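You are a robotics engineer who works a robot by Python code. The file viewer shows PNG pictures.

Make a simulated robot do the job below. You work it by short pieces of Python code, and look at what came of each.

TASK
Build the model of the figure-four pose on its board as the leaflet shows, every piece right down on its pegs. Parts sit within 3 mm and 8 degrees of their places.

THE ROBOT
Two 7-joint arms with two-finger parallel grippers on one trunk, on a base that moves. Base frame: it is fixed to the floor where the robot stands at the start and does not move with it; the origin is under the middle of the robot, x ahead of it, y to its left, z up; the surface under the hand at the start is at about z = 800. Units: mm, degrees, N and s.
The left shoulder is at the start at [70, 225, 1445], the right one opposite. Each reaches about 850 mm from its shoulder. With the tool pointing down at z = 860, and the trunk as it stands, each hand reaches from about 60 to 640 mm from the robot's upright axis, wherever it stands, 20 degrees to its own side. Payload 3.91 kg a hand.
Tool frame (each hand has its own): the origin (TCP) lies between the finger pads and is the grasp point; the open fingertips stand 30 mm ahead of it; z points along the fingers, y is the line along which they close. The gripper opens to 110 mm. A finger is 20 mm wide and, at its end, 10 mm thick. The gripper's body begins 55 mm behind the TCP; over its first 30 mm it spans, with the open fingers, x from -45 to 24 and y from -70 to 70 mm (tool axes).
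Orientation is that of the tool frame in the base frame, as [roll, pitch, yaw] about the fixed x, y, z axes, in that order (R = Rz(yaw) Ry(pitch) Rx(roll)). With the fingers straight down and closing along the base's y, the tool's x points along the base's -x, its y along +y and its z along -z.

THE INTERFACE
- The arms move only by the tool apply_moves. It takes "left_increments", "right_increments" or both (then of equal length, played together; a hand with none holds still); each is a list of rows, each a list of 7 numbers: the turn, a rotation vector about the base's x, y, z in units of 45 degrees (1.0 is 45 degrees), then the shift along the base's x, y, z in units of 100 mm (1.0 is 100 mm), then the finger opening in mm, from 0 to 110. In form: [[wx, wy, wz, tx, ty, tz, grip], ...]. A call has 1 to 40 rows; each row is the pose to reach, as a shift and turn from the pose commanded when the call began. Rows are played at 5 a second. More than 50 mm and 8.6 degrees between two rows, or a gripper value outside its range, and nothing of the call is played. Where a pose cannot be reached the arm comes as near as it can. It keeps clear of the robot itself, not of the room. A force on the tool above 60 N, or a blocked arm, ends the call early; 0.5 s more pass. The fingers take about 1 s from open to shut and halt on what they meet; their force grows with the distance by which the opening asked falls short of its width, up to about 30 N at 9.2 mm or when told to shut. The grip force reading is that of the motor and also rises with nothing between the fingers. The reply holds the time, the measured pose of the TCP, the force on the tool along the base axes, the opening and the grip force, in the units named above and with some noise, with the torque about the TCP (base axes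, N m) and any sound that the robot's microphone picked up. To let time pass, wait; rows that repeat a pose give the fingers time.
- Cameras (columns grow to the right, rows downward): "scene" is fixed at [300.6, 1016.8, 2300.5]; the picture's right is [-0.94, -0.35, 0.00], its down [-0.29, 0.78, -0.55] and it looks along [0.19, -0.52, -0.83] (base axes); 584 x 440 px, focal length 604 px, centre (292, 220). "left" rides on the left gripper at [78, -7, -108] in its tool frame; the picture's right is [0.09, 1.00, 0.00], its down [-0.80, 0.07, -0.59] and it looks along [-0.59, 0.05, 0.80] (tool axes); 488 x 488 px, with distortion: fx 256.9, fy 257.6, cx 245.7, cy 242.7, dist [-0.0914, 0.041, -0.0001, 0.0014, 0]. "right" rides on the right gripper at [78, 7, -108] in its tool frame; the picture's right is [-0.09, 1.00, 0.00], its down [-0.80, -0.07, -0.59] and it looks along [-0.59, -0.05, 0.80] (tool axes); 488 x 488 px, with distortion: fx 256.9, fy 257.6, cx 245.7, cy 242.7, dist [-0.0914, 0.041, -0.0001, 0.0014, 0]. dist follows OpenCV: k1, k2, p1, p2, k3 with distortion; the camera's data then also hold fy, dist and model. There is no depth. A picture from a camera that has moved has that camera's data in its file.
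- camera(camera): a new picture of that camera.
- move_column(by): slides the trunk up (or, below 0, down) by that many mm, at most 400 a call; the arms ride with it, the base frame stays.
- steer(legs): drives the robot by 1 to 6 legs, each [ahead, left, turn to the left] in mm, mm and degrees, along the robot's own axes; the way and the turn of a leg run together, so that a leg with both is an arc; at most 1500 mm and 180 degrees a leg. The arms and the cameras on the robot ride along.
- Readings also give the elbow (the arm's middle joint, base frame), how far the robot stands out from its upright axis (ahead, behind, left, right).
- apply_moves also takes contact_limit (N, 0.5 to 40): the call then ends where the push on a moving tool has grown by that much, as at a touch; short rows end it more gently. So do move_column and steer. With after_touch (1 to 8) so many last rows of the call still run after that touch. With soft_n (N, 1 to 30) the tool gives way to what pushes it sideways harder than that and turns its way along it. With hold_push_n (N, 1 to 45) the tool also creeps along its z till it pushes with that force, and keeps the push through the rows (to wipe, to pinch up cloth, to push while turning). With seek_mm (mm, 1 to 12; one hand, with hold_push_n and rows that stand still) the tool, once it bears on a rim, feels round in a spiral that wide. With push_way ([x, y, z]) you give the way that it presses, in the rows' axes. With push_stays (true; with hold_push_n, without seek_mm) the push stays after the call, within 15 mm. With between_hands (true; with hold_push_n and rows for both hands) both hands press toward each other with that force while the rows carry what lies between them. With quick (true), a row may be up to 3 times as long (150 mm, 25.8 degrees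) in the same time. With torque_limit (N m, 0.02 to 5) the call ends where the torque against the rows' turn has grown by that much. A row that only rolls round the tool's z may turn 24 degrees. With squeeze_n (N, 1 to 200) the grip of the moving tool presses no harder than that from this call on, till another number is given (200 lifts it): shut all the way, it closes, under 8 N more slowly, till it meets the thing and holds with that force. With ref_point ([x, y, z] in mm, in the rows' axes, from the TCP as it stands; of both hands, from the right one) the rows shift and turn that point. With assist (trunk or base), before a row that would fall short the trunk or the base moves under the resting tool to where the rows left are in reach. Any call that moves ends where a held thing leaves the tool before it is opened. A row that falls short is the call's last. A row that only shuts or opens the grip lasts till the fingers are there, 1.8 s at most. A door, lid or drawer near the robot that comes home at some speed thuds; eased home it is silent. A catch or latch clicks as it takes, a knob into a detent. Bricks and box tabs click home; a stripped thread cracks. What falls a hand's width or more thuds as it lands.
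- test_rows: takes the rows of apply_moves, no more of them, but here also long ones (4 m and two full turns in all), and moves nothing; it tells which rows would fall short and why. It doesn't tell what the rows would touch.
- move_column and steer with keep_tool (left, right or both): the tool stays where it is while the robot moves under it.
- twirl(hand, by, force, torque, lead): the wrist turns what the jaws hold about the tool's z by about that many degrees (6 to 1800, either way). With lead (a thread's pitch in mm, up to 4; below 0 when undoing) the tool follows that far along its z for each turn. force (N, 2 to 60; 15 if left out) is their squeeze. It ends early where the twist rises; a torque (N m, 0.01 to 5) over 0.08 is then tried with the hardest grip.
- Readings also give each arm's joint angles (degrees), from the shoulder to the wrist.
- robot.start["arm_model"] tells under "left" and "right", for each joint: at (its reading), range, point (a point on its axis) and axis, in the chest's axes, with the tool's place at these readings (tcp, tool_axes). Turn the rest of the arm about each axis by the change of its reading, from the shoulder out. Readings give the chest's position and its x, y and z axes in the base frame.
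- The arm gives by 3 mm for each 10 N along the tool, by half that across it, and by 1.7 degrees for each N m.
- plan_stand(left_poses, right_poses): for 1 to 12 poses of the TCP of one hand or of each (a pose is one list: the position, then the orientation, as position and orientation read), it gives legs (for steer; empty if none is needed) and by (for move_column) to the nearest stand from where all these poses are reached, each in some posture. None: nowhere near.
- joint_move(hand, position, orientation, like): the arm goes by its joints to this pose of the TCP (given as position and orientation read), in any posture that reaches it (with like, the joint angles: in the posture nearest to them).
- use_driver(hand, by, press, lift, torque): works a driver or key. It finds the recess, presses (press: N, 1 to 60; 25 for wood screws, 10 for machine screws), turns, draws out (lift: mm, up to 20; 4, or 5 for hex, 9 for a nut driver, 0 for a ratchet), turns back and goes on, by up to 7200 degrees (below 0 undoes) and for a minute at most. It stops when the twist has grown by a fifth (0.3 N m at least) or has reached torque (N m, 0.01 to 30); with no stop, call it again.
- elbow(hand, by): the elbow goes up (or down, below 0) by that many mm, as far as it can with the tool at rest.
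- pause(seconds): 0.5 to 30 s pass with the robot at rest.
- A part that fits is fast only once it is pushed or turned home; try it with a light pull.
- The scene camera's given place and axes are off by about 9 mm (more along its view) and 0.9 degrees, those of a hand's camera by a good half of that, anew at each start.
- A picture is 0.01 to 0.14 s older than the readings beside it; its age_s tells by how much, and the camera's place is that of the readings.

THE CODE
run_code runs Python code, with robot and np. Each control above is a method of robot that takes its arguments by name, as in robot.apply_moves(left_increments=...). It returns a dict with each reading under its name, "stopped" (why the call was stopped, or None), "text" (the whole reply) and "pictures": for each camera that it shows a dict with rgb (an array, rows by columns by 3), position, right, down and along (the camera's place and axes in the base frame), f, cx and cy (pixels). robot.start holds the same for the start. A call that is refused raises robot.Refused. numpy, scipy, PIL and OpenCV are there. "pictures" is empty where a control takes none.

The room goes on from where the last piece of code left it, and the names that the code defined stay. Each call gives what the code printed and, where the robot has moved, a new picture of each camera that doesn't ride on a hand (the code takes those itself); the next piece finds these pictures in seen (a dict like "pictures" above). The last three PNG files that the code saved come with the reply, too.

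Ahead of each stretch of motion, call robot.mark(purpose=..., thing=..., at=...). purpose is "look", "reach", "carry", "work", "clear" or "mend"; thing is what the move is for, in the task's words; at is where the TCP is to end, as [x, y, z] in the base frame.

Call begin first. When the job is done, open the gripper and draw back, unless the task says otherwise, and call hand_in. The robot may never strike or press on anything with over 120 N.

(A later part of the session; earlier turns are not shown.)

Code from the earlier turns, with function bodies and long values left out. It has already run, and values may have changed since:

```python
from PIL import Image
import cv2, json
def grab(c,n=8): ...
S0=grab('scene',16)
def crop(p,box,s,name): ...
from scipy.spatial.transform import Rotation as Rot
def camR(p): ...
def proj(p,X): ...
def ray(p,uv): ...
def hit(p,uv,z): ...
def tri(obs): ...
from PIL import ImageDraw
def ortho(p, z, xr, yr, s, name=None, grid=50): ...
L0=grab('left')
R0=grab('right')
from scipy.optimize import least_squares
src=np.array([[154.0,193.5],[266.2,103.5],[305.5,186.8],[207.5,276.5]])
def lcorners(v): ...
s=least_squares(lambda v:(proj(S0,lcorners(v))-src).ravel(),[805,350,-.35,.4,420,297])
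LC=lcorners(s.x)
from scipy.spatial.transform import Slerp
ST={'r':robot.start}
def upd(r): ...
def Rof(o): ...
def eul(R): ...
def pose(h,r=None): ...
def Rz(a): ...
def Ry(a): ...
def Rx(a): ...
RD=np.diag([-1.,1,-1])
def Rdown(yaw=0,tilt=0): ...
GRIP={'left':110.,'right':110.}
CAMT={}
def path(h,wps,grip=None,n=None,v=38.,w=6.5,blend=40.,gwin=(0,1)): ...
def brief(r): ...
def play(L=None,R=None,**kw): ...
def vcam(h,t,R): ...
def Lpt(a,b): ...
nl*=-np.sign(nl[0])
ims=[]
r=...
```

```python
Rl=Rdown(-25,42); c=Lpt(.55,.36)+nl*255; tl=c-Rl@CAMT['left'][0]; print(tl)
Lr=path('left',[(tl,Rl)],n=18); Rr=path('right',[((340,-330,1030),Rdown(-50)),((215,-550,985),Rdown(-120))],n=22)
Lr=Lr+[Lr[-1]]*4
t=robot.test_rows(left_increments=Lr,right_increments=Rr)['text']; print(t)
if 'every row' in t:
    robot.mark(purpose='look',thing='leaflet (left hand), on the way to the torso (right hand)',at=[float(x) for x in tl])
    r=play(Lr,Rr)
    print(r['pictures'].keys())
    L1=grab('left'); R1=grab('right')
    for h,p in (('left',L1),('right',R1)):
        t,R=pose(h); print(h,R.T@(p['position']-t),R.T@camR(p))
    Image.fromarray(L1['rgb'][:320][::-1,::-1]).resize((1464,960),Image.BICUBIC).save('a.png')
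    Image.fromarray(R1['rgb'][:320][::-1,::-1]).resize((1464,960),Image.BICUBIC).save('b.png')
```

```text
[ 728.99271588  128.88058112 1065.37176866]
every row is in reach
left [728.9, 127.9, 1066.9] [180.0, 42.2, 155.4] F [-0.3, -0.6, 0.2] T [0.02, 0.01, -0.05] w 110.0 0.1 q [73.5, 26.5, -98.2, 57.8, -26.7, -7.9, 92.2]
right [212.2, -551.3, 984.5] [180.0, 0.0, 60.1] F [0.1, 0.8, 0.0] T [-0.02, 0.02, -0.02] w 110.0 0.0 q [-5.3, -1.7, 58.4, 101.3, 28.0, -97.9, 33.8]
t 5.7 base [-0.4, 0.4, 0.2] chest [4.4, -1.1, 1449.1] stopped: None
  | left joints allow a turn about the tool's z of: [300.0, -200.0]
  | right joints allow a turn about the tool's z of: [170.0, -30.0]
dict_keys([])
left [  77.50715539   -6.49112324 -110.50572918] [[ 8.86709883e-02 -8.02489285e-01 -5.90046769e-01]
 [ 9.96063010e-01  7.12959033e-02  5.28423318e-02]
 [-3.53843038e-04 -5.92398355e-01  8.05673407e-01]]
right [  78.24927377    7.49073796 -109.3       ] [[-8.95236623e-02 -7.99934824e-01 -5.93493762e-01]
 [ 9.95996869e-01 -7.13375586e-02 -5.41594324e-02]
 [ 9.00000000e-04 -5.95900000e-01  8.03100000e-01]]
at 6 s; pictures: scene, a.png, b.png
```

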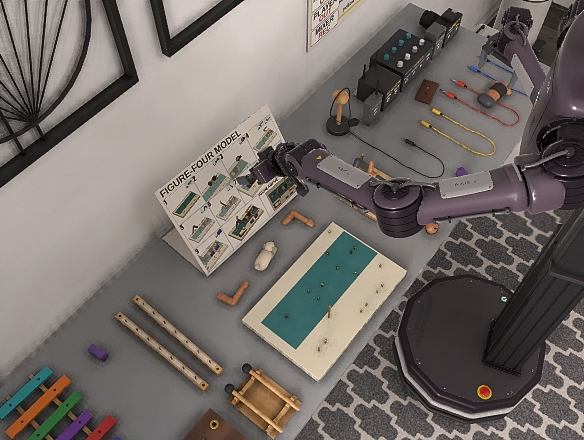

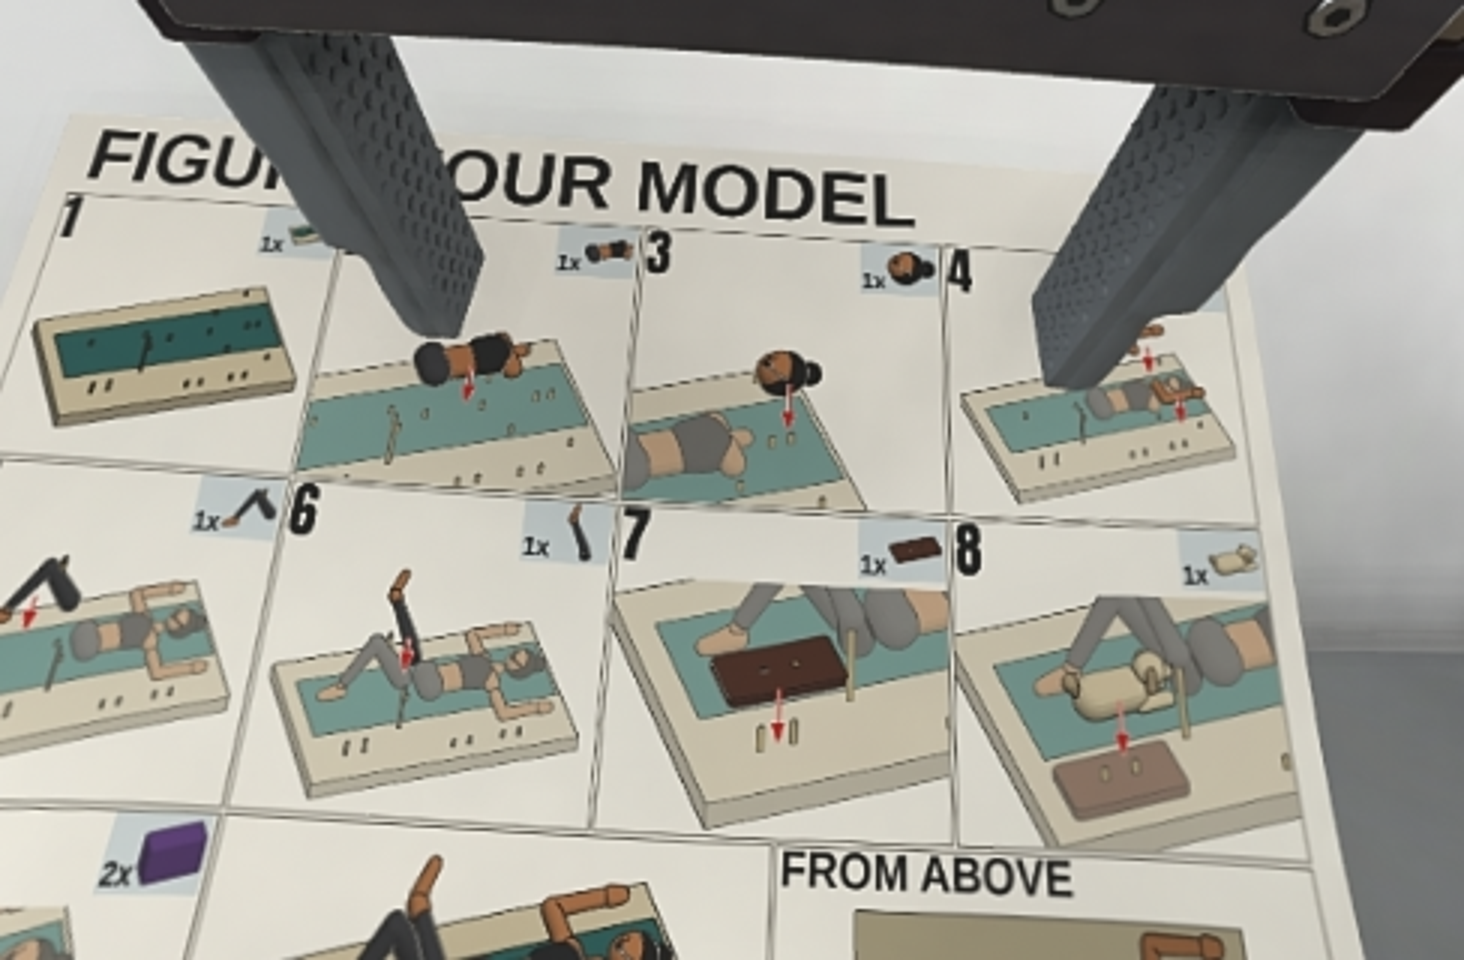

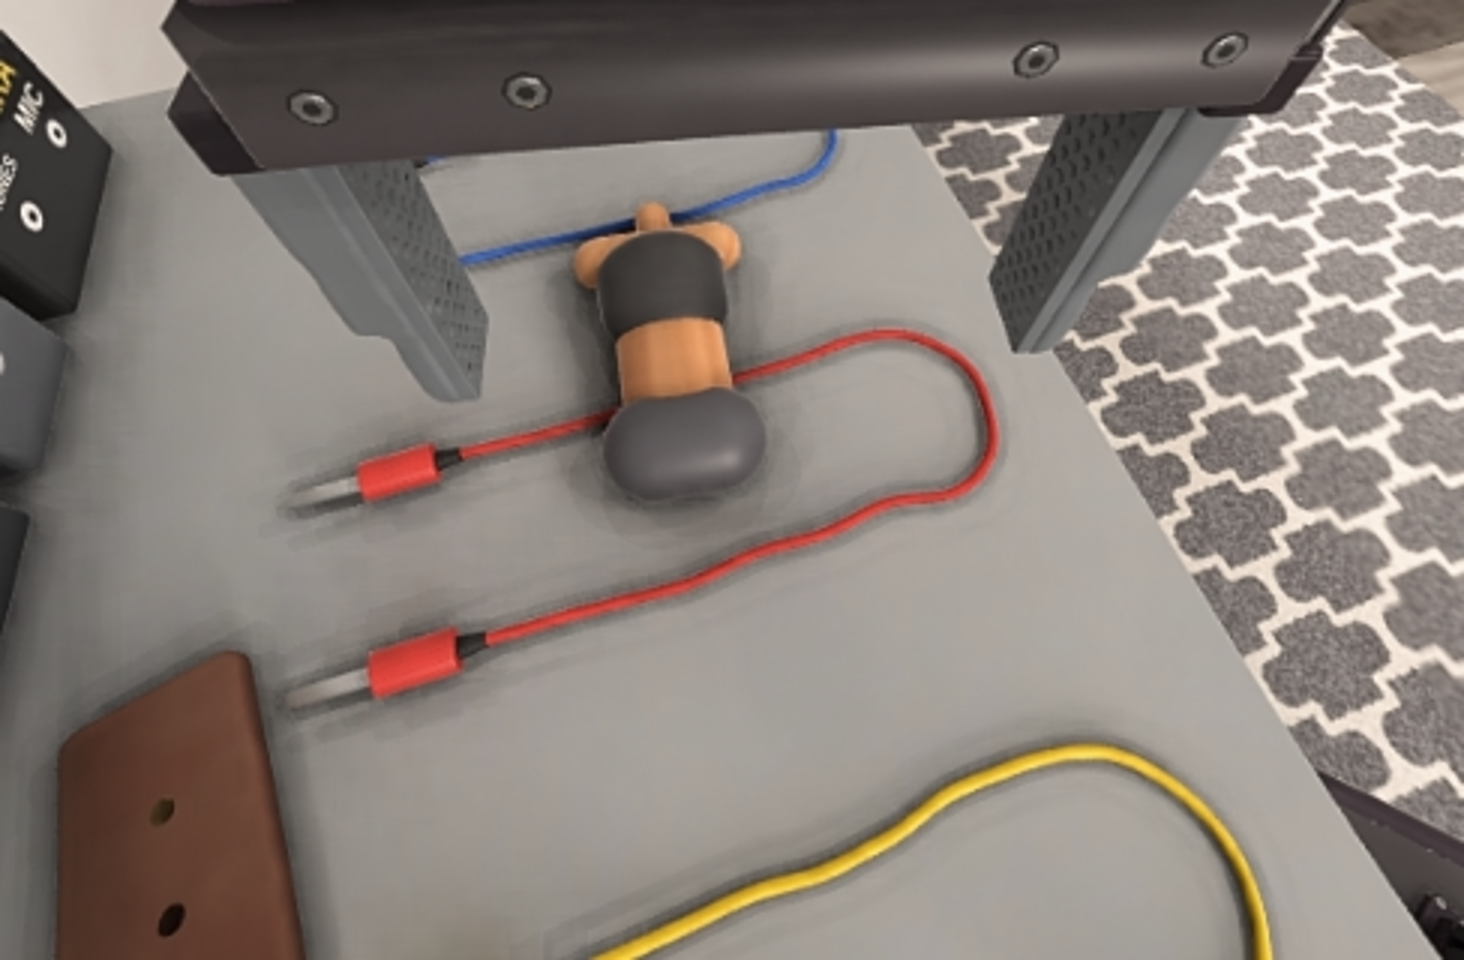

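```python
S1=grab('scene',12)
Rl=Rdown(-25,48); c=Lpt(.62,.80)+nl*205; tl=c-Rl@CAMT['left'][0]; print(tl)
for y in (-65,65):
    for x in (-10,10): print((tl+Rl@np.array([x,y,30])-LC[0])@nl,end=' ')
Lr=path('left',[(tl,Rl)],n=7)
t=robot.test_rows(left_increments=Lr)['text']; print(t)
if 'every row' in t:
    robot.mark(purpose='look',thing='leaflet',at=[float(x) for x in tl])
    r=play(Lr)
    L2=grab('left',12)
    t,R=pose('left'); print(R.T@(L2['position']-t))
    Image.fromarray(L2['rgb'][:320][::-1,::-1]).resize((1464,960),Image.BICUBIC).save('a.png')
```

```text
[698.0730386  109.22637134 940.83186405]
53.76961938364403 57.662026784825564 46.10468391862349 49.997091319805044 every row is in reach
left [697.4, 110.5, 940.8] [179.8, 47.9, 154.7] F [-0.4, 0.2, 1.1] T [0.0, 0.04, -0.01] w 110.0 0.0 q [57.3, 18.1, -100.6, 43.2, -5.1, -5.1, 85.3]
right [212.3, -550.7, 984.1] [-179.9, 0.0, 60.1] F [-0.7, -0.2, 0.5] T [0.01, 0.02, 0.0] w 110.0 0.0 q [-5.1, -1.7, 58.5, 100.9, 28.0, -97.6, 33.7]
t 7.5 base [-0.4, 0.4, 0.2] chest [6.3, -2.2, 1450.9] stopped: None
  | left joints allow a turn about the tool's z of: [300.0, -200.0]
[  77.45206273   -8.15337723 -108.26998854]
at 8 s; pictures: scene, a.png
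```

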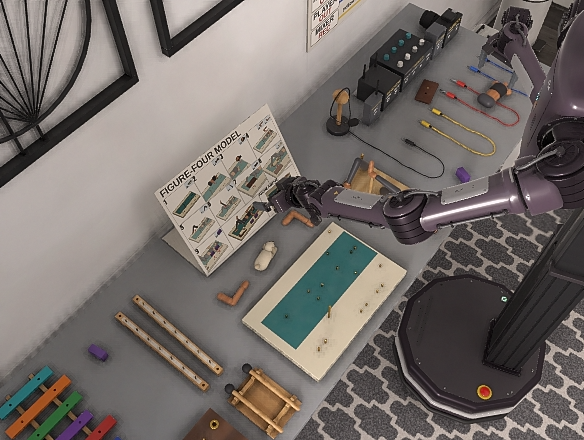

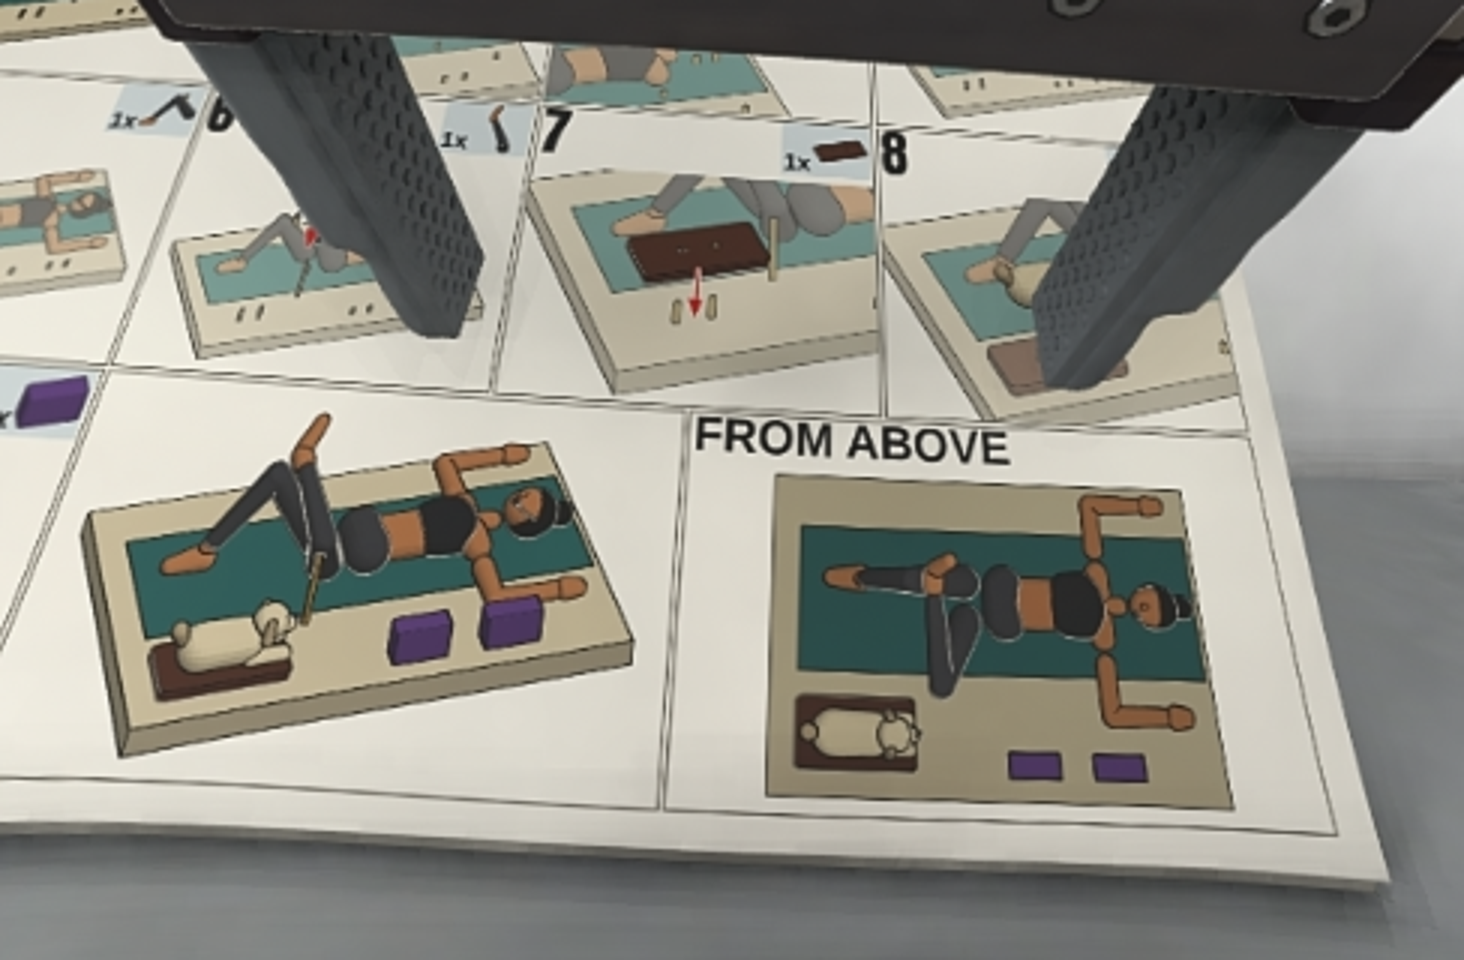

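```python
S2=grab('scene',12); R1b=grab('right',2); print(R1['position'],R1b['position'],R1['along'],R1b['along'])
def zoom(p,c,hw,s=8,marks=(),name=None,gamma=1.0,tick=5):
    hw=(hw,hw) if np.isscalar(hw) else hw
    x0,y0=int(c[0]-hw[0]),int(c[1]-hw[1]); w,h=int(2*hw[0]),int(2*hw[1])
    src=p.get('f32',p['rgb']).astype(np.float32)
    M=np.float32([[s,0,-x0*s],[0,s,-y0*s]])   # out = s*(px-x0), px = index of pixel centre
    a=cv2.warpAffine(src,M,(int(w*s),int(h*s)),flags=cv2.INTER_CUBIC)
    a=(np.clip(a/255,0,1)**gamma*255).astype(np.uint8)
    im=Image.fromarray(a); d=ImageDraw.Draw(im,'RGBA')
    if tick:
        for x in range(-(-x0//tick)*tick,x0+w,tick):
            d.line([((x-x0)*s,0),((x-x0)*s,6)],fill=(255,0,0))
            if x%(2*tick)==0: d.text(((x-x0)*s+2,6),str(x),fill=(255,0,0))
        for y in range(-(-y0//tick)*tick,y0+h,tick):
            d.line([(0,(y-y0)*s),(6,(y-y0)*s)],fill=(255,0,0))
            if y%(2*tick)==0: d.text((8,(y-y0)*s-4),str(y),fill=(255,0,0))
    for m in marks:
        m=np.asarray(m,float)
        if m.ndim==1:
            x,y=(m[0]-x0)*s,(m[1]-y0)*s; d.line([(x-4,y),(x+4,y)],fill=(255,0,255)); d.line([(x,y-4),(x,y+4)],fill=(255,0,255))
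        else: d.line([((q[0]-x0)*s,(q[1]-y0)*s) for q in m],fill=(0,255,0,200))
    if name: im.save(name)
    return im
zoom(L2,(152,108),(90,70),8,name='a.png',gamma=.8)
zoom(L0,(265,160),(150,140),4,name='b.png')
```

```text
[ 257.7 -487.2 1093.8] [ 258.1 -487.5 1093.3] [-0.3428 -0.4875 -0.8031] [-0.3429 -0.487  -0.8033]
at 8 s; pictures: a.png, b.png
```

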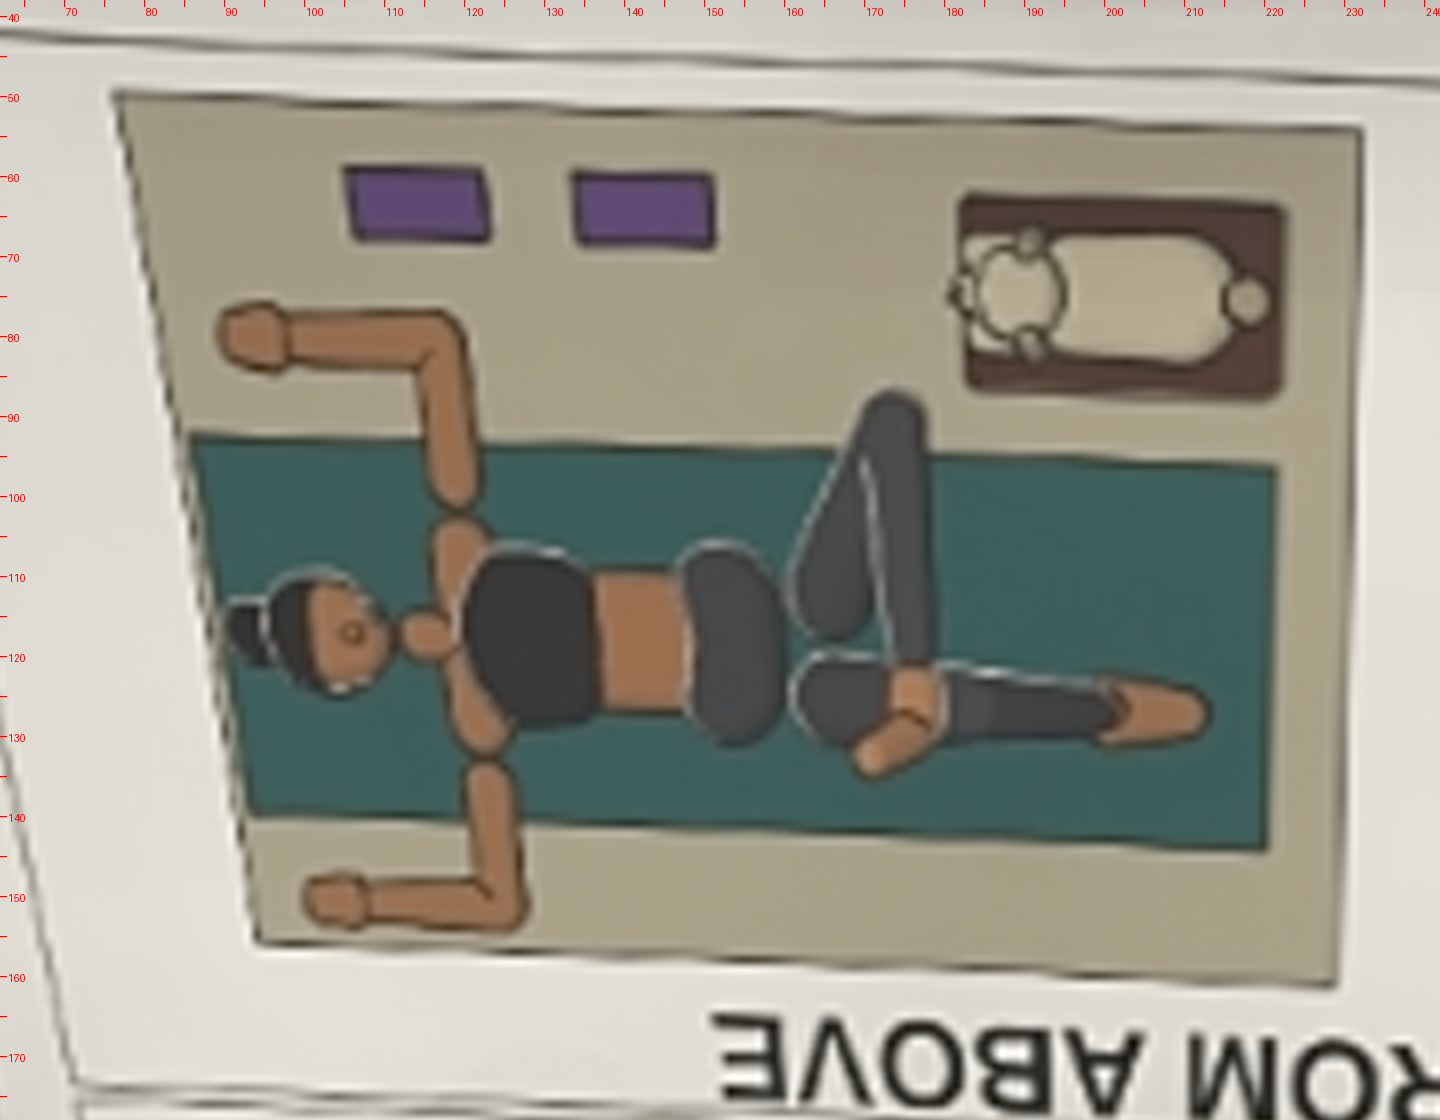

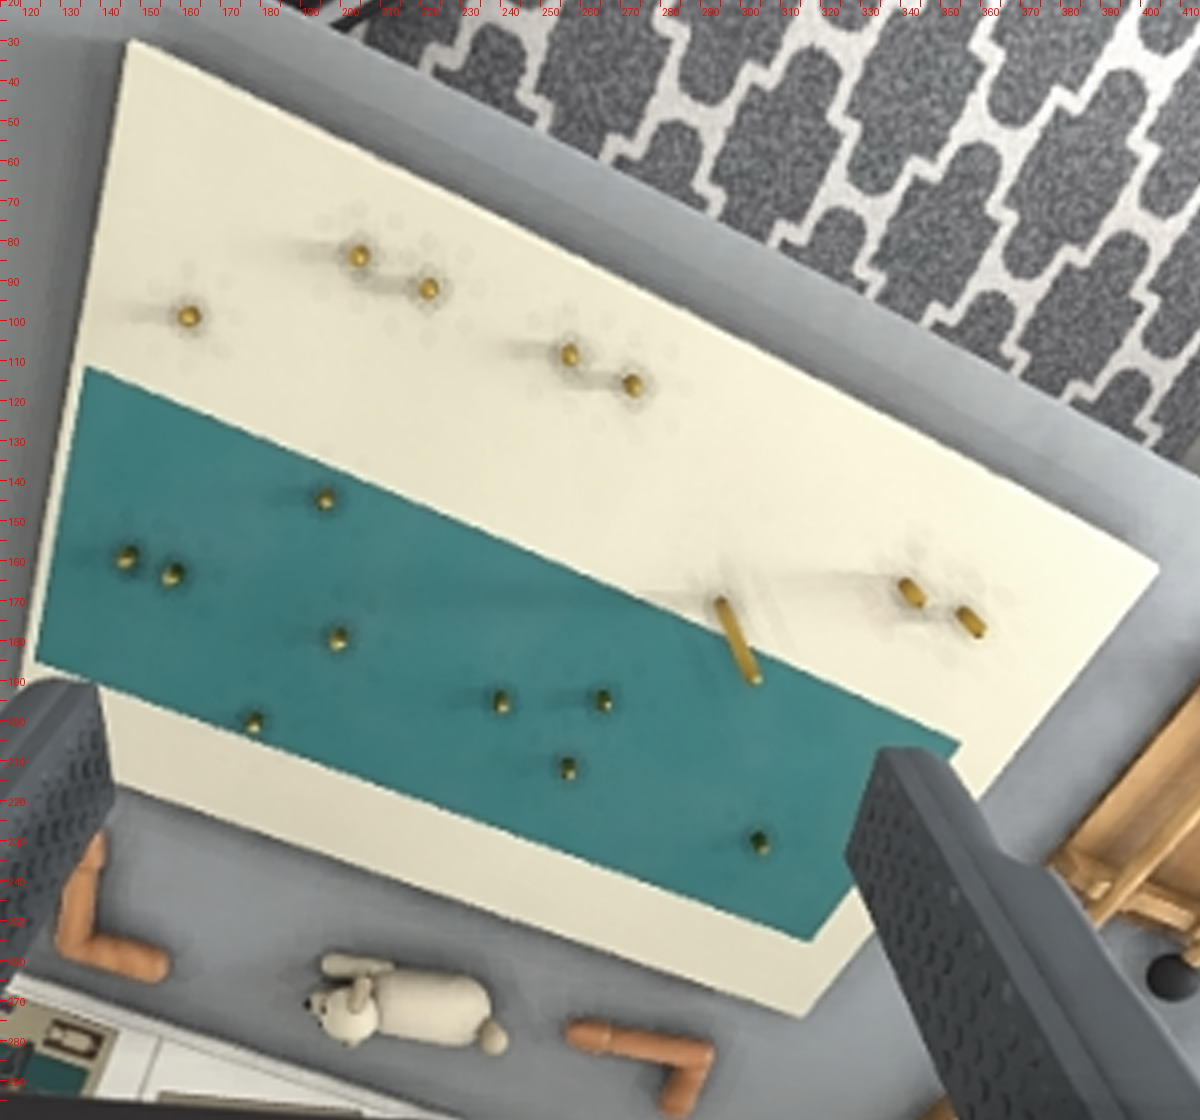

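```python
zoom(R0,(425,160),(63,125),5,name='a.png')
zoom(S2,(325,300),(90,85),6,name='b.png')
for z in (815,820,825):
    q=hit(L0,[(147.5,30),(404.7,162),(315.7,274.3),(136.5,111.3),(355,205.7),(317.7,255.2),(123.7,185)],z)
    d=lambda i,j:(round(np.linalg.norm(q[i]-q[j]),1),round(np.degrees(np.arctan2(*(q[j]-q[i])[1::-1])),2))
    print(z,d(0,1),d(1,2),d(3,4),d(6,5),d(4,5),d(3,6))
```

```text
815 (np.float64(414.5), np.float64(71.52)) (np.float64(268.2), np.float64(-18.4)) (np.float64(384.5), np.float64(71.54)) (np.float64(384.8), np.float64(71.75)) (np.float64(122.9), np.float64(-18.2)) (np.float64(124.3), np.float64(-18.33))
820 (np.float64(409.3), np.float64(71.52)) (np.float64(264.9), np.float64(-18.4)) (np.float64(379.7), np.float64(71.54)) (np.float64(380.0), np.float64(71.75)) (np.float64(121.3), np.float64(-18.2)) (np.float64(122.7), np.float64(-18.33))
825 (np.float64(404.1), np.float64(71.52)) (np.float64(261.5), np.float64(-18.4)) (np.float64(374.9), np.float64(71.54)) (np.float64(375.2), np.float64(71.75)) (np.float64(119.8), np.float64(-18.2)) (np.float64(121.2), np.float64(-18.33))
at 8 s; pictures: a.png, b.png
```

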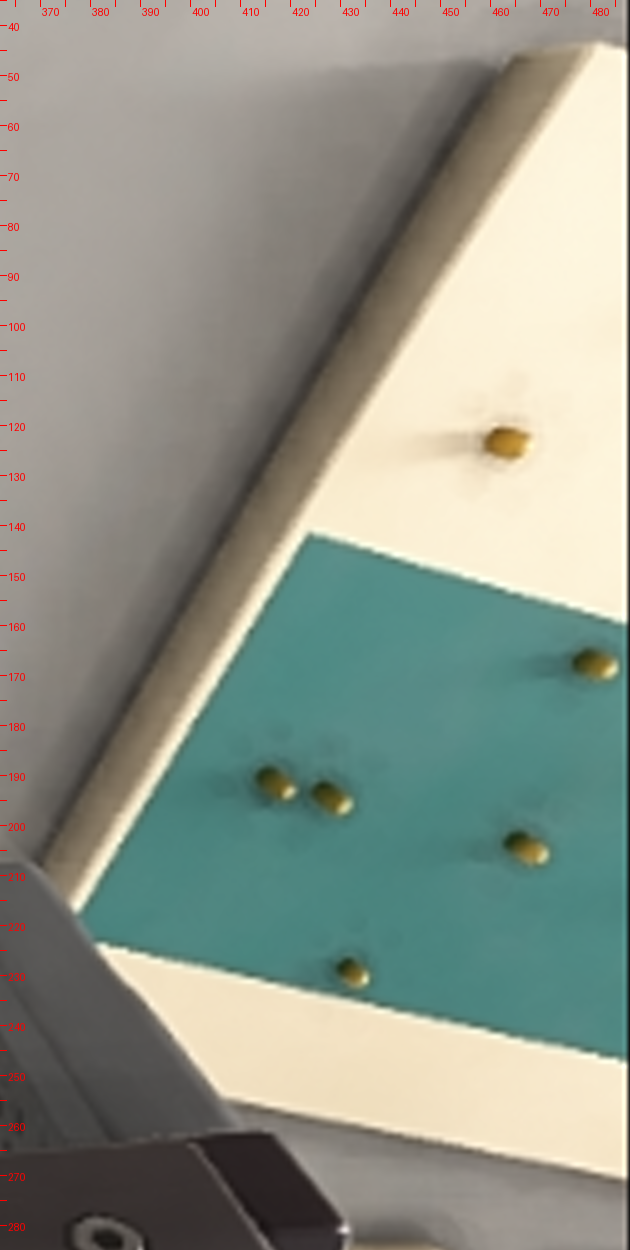

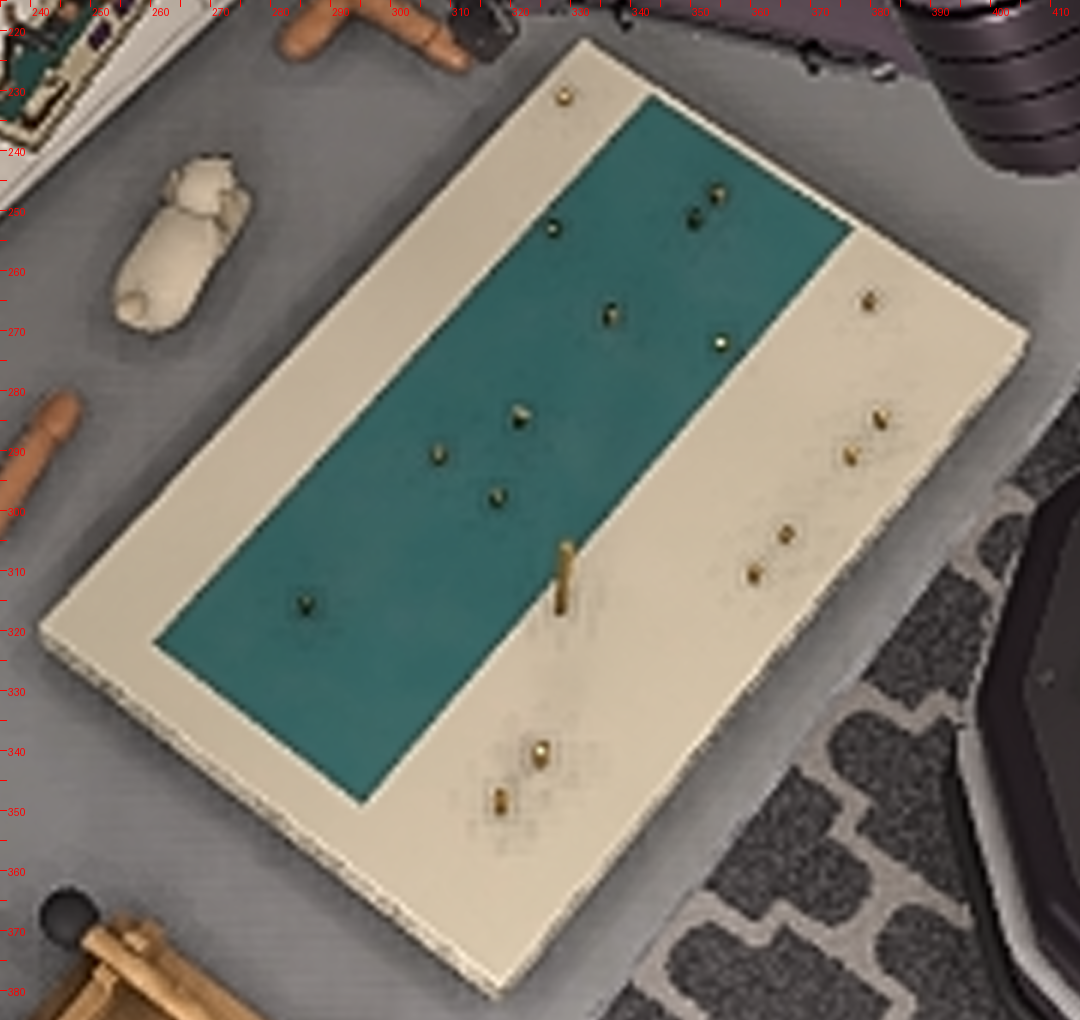

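```python
for a,b in (((136.5,111.3),(423.6,141.5)),((123.7,185),(374.5,222)),((147.5,30),(481,43.5)),((162,99),(463.3,123.3)),((146.7,159),(417,191.5)),((199.5,179.5),(467,204.3)),((178.5,200.5),(432.3,229.3))):
    print(*tri([(L0,a),(R0,b)]))
ZB=822.
q=hit(L0,[(147.5,30),(404.7,162),(315.7,274.3),(136.5,111.3),(355,205.7),(317.7,255.2),(123.7,185)],ZB)
BY=-18.4
# board frame: n away from robot, u to the left, origin near head-end corner
def Bm(yaw): return Rz(yaw)
BO=q[0].copy(); print(BO)
toB=lambda X:(np.asarray(X)-BO)@Rz(BY)
print(toB(q).round(1))
pegs_px={'tH':(240.5,195.3),'tS':(199.5,179.5),'h1':(158.3,163.3),'h2':(146.7,159.2),'aNs':(196.3,144.6),'aNh':(162.2,99),'aFs':(178.5,200.5),'lAh':(257,212),'lAf':(305,230.5),'lBh':(266,195.2),'d1':(342.8,168),'d2':(357.7,175.4),'b1a':(204.8,84),'b1b':(222.2,92),'b2a':(257.3,108.7),'b2b':(273.2,116.2)}
PB={k:toB(hit(L0,v,ZB+(9 if k[0]=='d' else 5))) for k,v in pegs_px.items()}
PB['post']=toB(hit(L0,(295,170.5),ZB))
# scene homography for the hidden peg
sc=np.float32([(406.5,270.3),(318,380.5),(241.5,319),(377,253),(295.3,349),(260.5,321.8),(343.7,230.7)])
Hs,_=cv2.findHomography(sc,toB(q)[:,:2].astype(np.float32))
f=lambda p:cv2.perspectiveTransform(np.float32([[p]]),Hs)[0,0]
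print('aFh',f((329,231.3)),'aNh',f((379.8,265.3)),'aFs',f((327.2,253.3)),'aNs',f((355.1,272.3)),f((332.5,221)))
for k,v in PB.items(): print(k,v.round(1))
```

```text
[380.21749961 115.71652443 821.26557828] [array([-0. ,  0.7]), array([ 0.2, -0.8])]
[493.7947895   78.06300209 821.43901725] [array([ 0.2, -0.8]), array([-0.1,  1. ])]
[288.41878385 142.00011815 819.61761558] [array([0.2, 3.1]), array([ 2.2, -4.4])]
[361.92529396 154.34742189 823.23915601] [array([-0.,  1.]), array([ 0.5, -1.2])]
[445.96841293 124.15848239 825.78921106] [array([ 0.1, -0.3]), array([-0.1,  0.4])]
[474.35967942 205.72446804 821.94916018] [array([ 0.2, -0.7]), array([-0.2,  0.9])]
[514.17232703 169.58769183 822.56449966] [array([ 0.3, -1.2]), array([-0.2,  1.4])]
[285.4921837  142.93585905 822.        ]
[[  0.    0.    0. ]
 [  0.6 407.2   0. ]
 [264.1 407.2   0. ]
 [ 97.3   4.2   0. ]
 [ 97.7 382.    0. ]
 [218.4 382.4   0. ]
 [219.4   4.3   0. ]]
aFh [252.5307    33.551525] aNh [68.00648 34.13959] aFs [209.86986  97.94763] aNs [109.69094   97.603325] [267.06277    -2.9888473]
tH [158.  190.7   5. ]
tS [158.4 119.4   5. ]
h1 [158.   51.6   5. ]
h2 [158.6  33.2   5. ]
aNs [107.6  98.    5. ]
aNh [66.7 35.8  5. ]
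aFs [208.4  97.9   5. ]
lAh [175.8 229.2   5. ]
lAf [175.5 325.7   5. ]
lBh [140.9 229.5   5. ]
d1 [ 48.9 317.4   9. ]
d2 [ 49.  346.4   9. ]
b1a [27.2 84.   5. ]
b1b [ 27.1 108.7   5. ]
b2a [ 27.3 160.7   5. ]
b2b [ 27.1 185.2   5. ]
post [ 85.6 254.1   0. ]
at 8 s; pictures: none, as the robot has not moved
```

```python
def und(p,uv):
    d=ray(p,uv)@camR(p); return d[:,:2]/d[:,2:]
PB['aFh']=np.array([249.5,35.5,5])
lf=np.array([(76.3,49.4),(232.3,54.1),(229,161.1),(94.2,155.8),(85.8,92.3),(221.6,96.2),(220.4,144.4),(93.2,139.8)])
bd=np.array([(0,0),(0,407.2),(264,407.2),(264,0),(97.4,4.2),(97.4,382.2),(218.8,382.2),(218.8,4.2)])
Hl,_=cv2.findHomography(bd.astype(np.float64),und(L2,lf))
def lf_px(nu):
    x=cv2.perspectiveTransform(np.asarray(nu,np.float64).reshape(1,-1,2),Hl)[0]
    X=L2['position']+np.c_[x,np.ones(len(x))]@camR(L2).T*100
    return proj(L2,X)
print((lf_px(bd)-lf).round(2))
def lf_img(nr,ur,s):
    ns=np.arange(nr[1],nr[0],-1/s); us=np.arange(ur[1],ur[0],-1/s)
    G=np.stack(np.broadcast_arrays(ns[:,None],us[None,:]),-1)
    uv=lf_px(G.reshape(-1,2)).reshape(G.shape).astype(np.float32)
    a=cv2.remap(L2['f32'],uv[...,0],uv[...,1],cv2.INTER_CUBIC)
    im=Image.fromarray((np.clip(a/255,0,1)**.7*255).astype(np.uint8)); d=ImageDraw.Draw(im,'RGBA')
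    for k,v in PB.items():
        x,y=(ur[1]-v[1])*s,(nr[1]-v[0])*s; d.ellipse([x-3*s,y-3*s,x+3*s,y+3*s],outline=(255,255,0)); d.point((x,y),fill=(255,255,0))
    for n in range(0,270,10):
        d.line([(0,(nr[1]-n)*s),(im.width,(nr[1]-n)*s)],fill=(255,255,255,35)); d.text((0,(nr[1]-n)*s-5),str(n),fill=(255,0,0))
    for u in range(0,420,10):
        d.line([((ur[1]-u)*s,0),((ur[1]-u)*s,im.height)],fill=(255,255,255,35)); d.text(((ur[1]-u)*s-6,0),str(u),fill=(255,0,0))
    return im
lf_img((-10,275),(-10,415),3.6).save('a.png')
zoom(L1,(300,120),(170,70),4.5,tick=0,gamma=.8).rotate(180).save('b.png')
zoom(L2,(370,125),(100,65),7,tick=0,gamma=.7).rotate(180).save('c.png')
```

```text
[[ 0.21 -0.24]
 [-0.02 -0.13]
 [-0.05  0.03]
 [ 0.13 -0.1 ]
 [-0.23  0.25]
 [-0.04  0.12]
 [ 0.23 -0.22]
 [-0.1  -0.14]]
at 8 s; pictures: a.png, b.png, c.png
```

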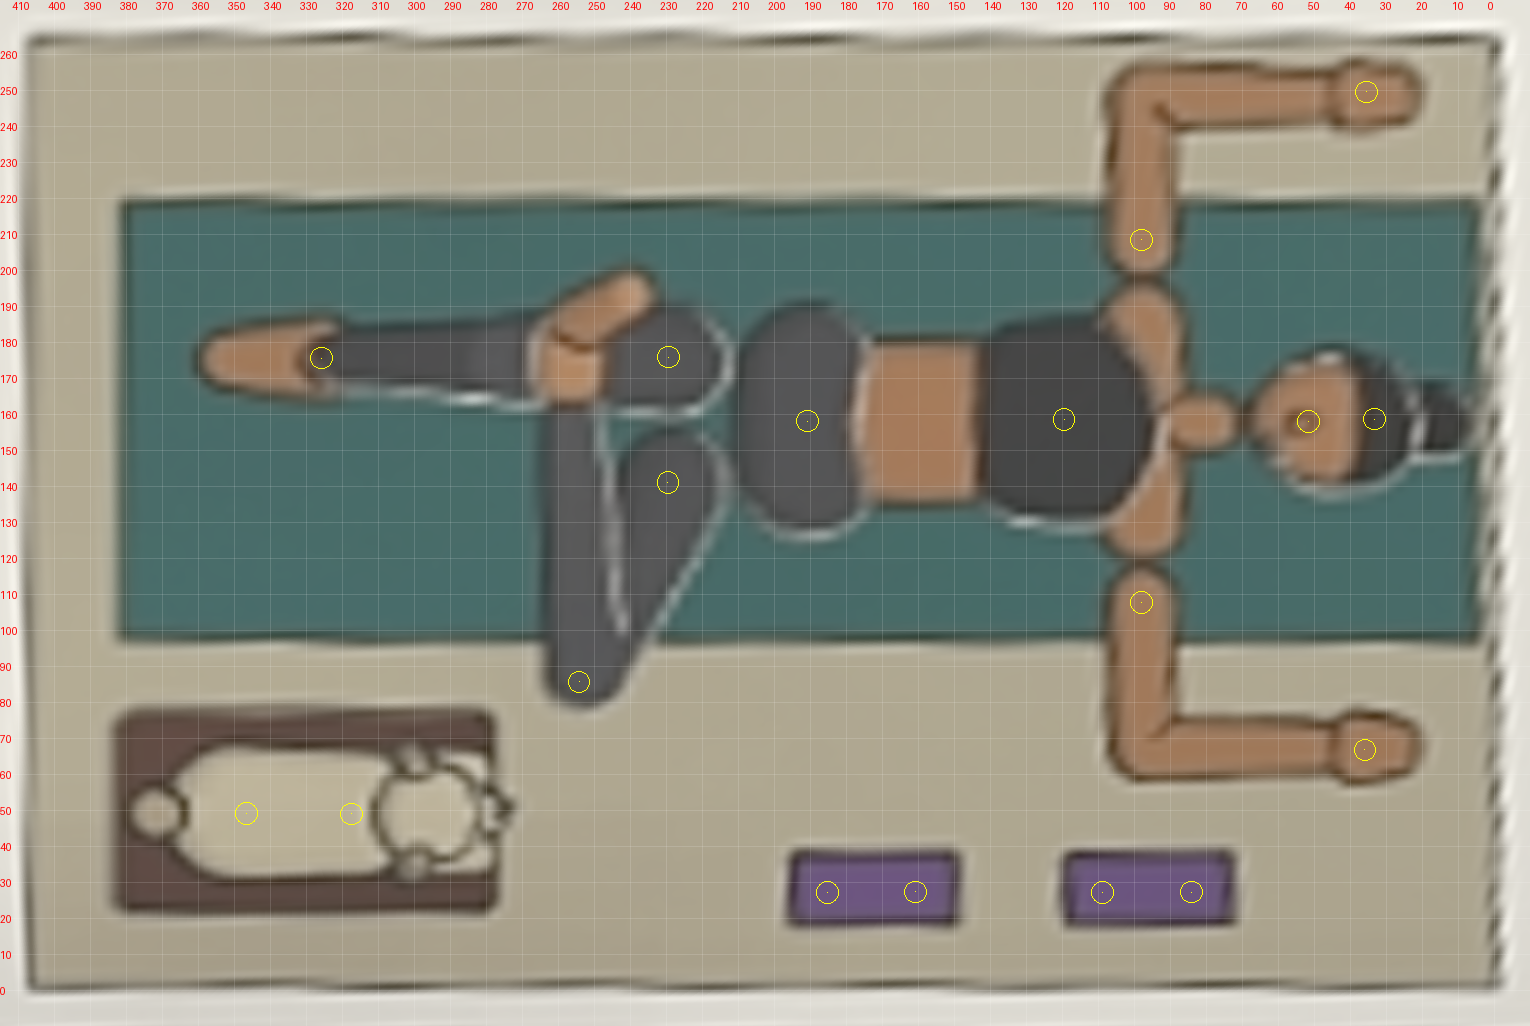

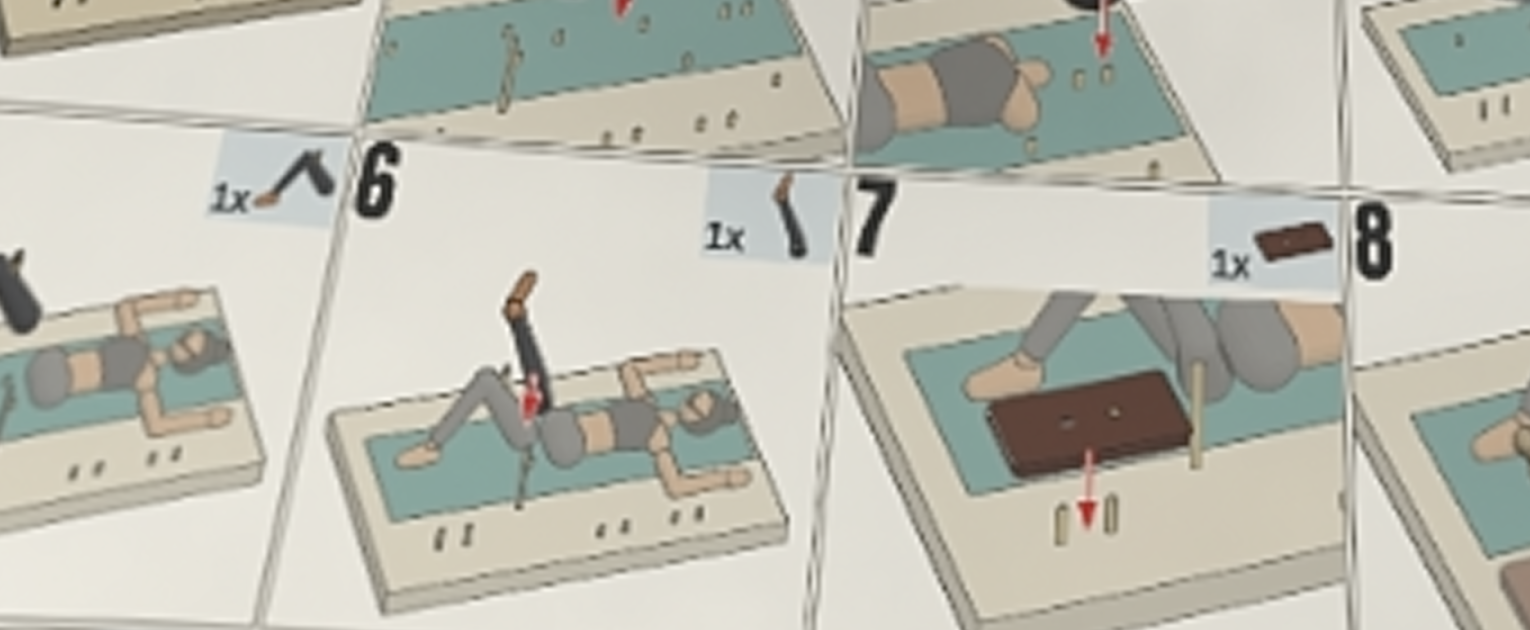

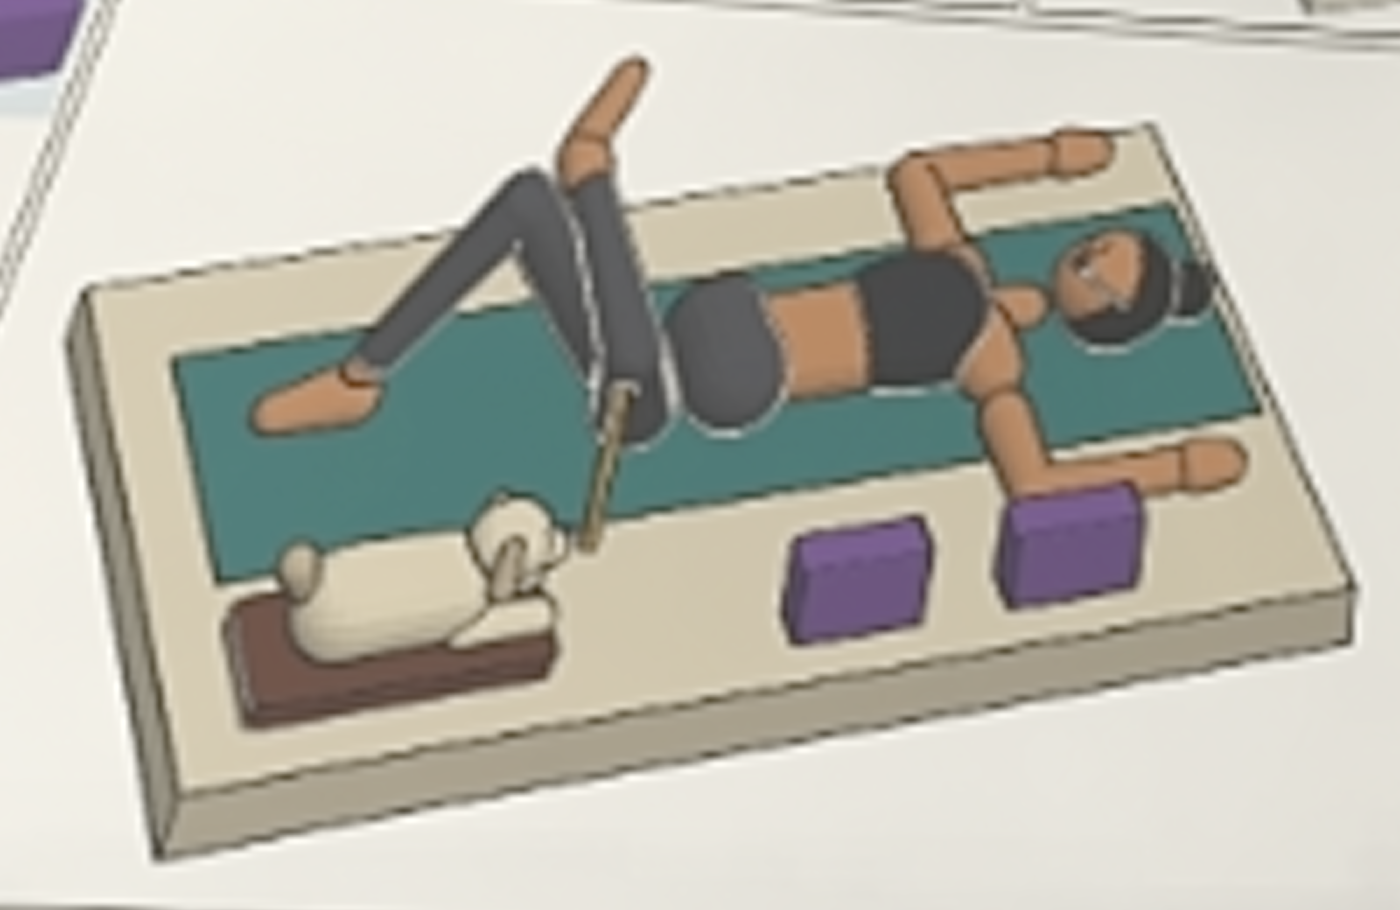

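```python
from scipy.spatial import ConvexHull
from scipy.ndimage import map_coordinates, gaussian_filter
def raydist(o,D,prim):
    a,ra,b,rb=prim; t=np.linspace(0,1,41)
    C=np.asarray(a)[None]*(1-t[:,None])+np.asarray(b)[None]*t[:,None]-o; rr=ra*(1-t)+rb*t
    al=D@C.T; d=np.sqrt(np.maximum((C*C).sum(1)[None]-al*al,0))-rr[None]
    return d.min(1)
def outline(p,prim,step=1.5):
    a,ra,b,rb=prim; o=p['position']; Rc=camR(p); pts=[]
    for c,r in ((a,ra),(b,rb)):
        v=(np.asarray(c)-o)@Rc; L=np.linalg.norm(v); v=v/L; e1=np.cross(v,[0,1,0]); e1/=np.linalg.norm(e1); e2=np.cross(v,e1)
        s=r/L; th=np.linspace(0,2*np.pi,72,endpoint=False)
        d=v*np.sqrt(1-s*s)+s*(np.outer(np.cos(th),e1)+np.outer(np.sin(th),e2)); pts.append(d[:,:2]/d[:,2:])
    pts=np.vstack(pts); h=pts[ConvexHull(pts).vertices]; h=np.vstack([h,h[:1]])
    s=np.r_[0,np.cumsum(np.linalg.norm(np.diff(h,axis=0),axis=1))]; n=max(12,int(s[-1]*p['f']/step))
    ss=np.linspace(0,s[-1],n,endpoint=False); h=np.c_[np.interp(ss,s,h[:,0]),np.interp(ss,s,h[:,1])]
    D=np.c_[h,np.ones(n)]@Rc.T; D/=np.linalg.norm(D,axis=1,keepdims=True)
    uv=proj(p,o+D*100); tg=np.roll(uv,-1,0)-np.roll(uv,1,0); nr=np.c_[tg[:,1],-tg[:,0]]; nr/=np.linalg.norm(nr,axis=1,keepdims=True)
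    return uv,nr,D
def edges(p,uv,nr,k):
    if 'g' not in p: p['g']=gaussian_filter(np.sqrt(p.get('f32',p['rgb']).astype(np.float32)+8)*16,(.5,.5,0))
    s=np.arange(-k-1,k+1.01,.25); Q=uv[:,None]+nr[:,None]*s[None,:,None]
    I=np.stack([map_coordinates(p['g'][...,c],[Q[...,1],Q[...,0]],order=3,mode='nearest') for c in range(3)],-1)
    dI=I[:,4:]-I[:,:-4]; m=dI.mean(-1,keepdims=True); G=np.sqrt(m[...,0]**2+3*((dI-m)**2).sum(-1)); s=s[2:-2]
    j=(G*np.exp(-.25*(s/k)**2)).argmax(1); ok=(j>1)&(j<len(s)-2); j=np.clip(j,1,len(s)-2); i=np.arange(len(j))
    den=G[i,j-1]-2*G[i,j]+G[i,j+1]; off=np.where(den<-1e-6,np.clip(.5*(G[i,j-1]-G[i,j+1])/np.minimum(den,-1e-6),-1,1),0)
    return uv+nr*(s[j]+off*.25)[:,None],G[i,j]*ok
def visible(p,prims,i,extra=(),step=1.5):
    uv,nr,D=outline(p,prims[i],step); ok=(uv>2).all(1)&(uv<np.array(p['rgb'].shape[1::-1])-3).all(1)
    for j,q in enumerate(list(prims)+list(extra)):
        if j!=i: ok&=raydist(p['position'],D,q)>(-.05 if j<len(prims) else .5)
    if p.get('mask') is not None:
        ij=np.clip(uv.round().astype(int),0,487); ok&=~p['mask'][ij[:,1],ij[:,0]]
    return uv[ok],nr[ok]
def fit(model,x0,views,sig=None,ks=(5,3,2,2),gmin=6,show=None,s=6,verbose=True):
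    """model(x,p)->(prims,occluders)"""
    x0=np.array(x0,float); x=x0.copy(); sig=np.full(len(x),1e3) if sig is None else np.array(sig,float)
    for k in ks:
        obs=[]
        for p in views:
            pr,ex=model(x,p); o=[]
            for i in range(len(pr)):
                uv,nr=visible(p,pr,i,ex)
                if len(uv)==0: continue
                e,g=edges(p,uv,nr,k); e=e[g>gmin]
                if len(e): o.append((i,e,ray(p,e),p['f']/np.linalg.norm(np.asarray(pr[i][0])-p['position'])))
            obs.append(o)
        def res(x):
            r=[]
            for p,o in zip(views,obs):
                pr,ex=model(x,p)
                for i,e,D,w in o: r.append(raydist(p['position'],D,pr[i])*w)
            r=np.concatenate(r); r=np.sign(r)*np.sqrt(.25*np.log1p((r/.5)**2))
            return np.r_[r,(x-x0)/sig]
        sol=least_squares(res,x,diff_step=None); x=sol.x
    if verbose: print('x',np.round(x,2).tolist(),'rms',round(float(np.sqrt(np.mean(sol.fun**2))),2),'n',len(sol.fun))
    if show: overlay(model,x,views,show,s,obs)
    return x
def overlay(model,x,views,name,s=6,obs=None,pad=14):
    ims=[]
    for n,p in enumerate(views):
        pr,ex=model(x,p); U=np.vstack([outline(p,q)[0] for q in pr]); lo=np.maximum(U.min(0)-pad,0); hi=np.minimum(U.max(0)+pad,np.array(p['rgb'].shape[1::-1]))
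        c=(lo+hi)/2; hw=(hi-lo)/2; ss=min(s,1500/len(views)/(2*hw[0]),1100/(2*hw[1])); im=zoom(p,c,hw,ss,gamma=.75); d=ImageDraw.Draw(im); x0,y0=int(c[0]-hw[0]),int(c[1]-hw[1])
        for i in range(len(pr)):
            for u in visible(p,pr,i,ex,1.)[0]:
                a,b=(u[0]-x0)*ss,(u[1]-y0)*ss; d.rectangle([a-.5,b-.5,a+.5,b+.5],fill=(0,255,0))
        ims.append(im)
    side(ims,name)
def side(ims,name):
    o=Image.new('RGB',(sum(i.width for i in ims),max(i.height for i in ims))); x=0
    for i in ims: o.paste(i,(x,0)); x+=i.width
    o.save(name)
def torso(x,p=None):
    X,Y,Z,yaw,rh,wh,As,ws,rs,zs,An,rn,zn=x
    T=lambda a,b,z:np.array([X,Y,Z])+Rz(yaw)@np.array([a,b,z])   # a: from the hips to the neck
    return [(T(0,-wh,rh),rh,T(0,wh,rh),rh),(T(As,-ws,zs),rs,T(As,ws,zs),rs),(T(100,0,zn),rn,T(An,0,zn),rn)],[(T(30,-6,19),19,T(30,6,19),19),(T(65,-11,20),21,T(65,11,20),21),(T(80,-11,20),21,T(80,11,20),21)]
zoom(R1,(263,202),(55,65),8,name='a.png',gamma=.8)
h=hit(R1,(259,171.5),820); n_=hit(R1,(270,246),812); print(h,n_,np.degrees(np.arctan2(*(n_-h)[1::-1])),np.linalg.norm(n_-h))
xT=fit(torso,[h[0],h[1],800,np.degrees(np.arctan2(*(n_-h)[1::-1])),19.5,13,93.5,28,11,12,112,8,12],[R1],sig=[99,99,.01,99,2,2,.5,1,1,5,.5,1,5],show='b.png',s=8)
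print(ST['r']['right_elbow'],ST['r']['left_elbow'])
```

```text
[ 209.09201334 -581.65236005  820.        ] [ 161.62756396 -682.11440255  812.        ] -115.28893204614141 111.39791712221222
x [208.82, -582.72, 800.0, -115.53, 18.86, 11.37, 93.47, 27.22, 10.63, 7.85, 111.97, 7.79, 9.77] rms 0.3 n 107
[54.5, -232.6, 1145.4] [313.8, 301.0, 1286.2]
at 8 s; pictures: a.png, b.png
```

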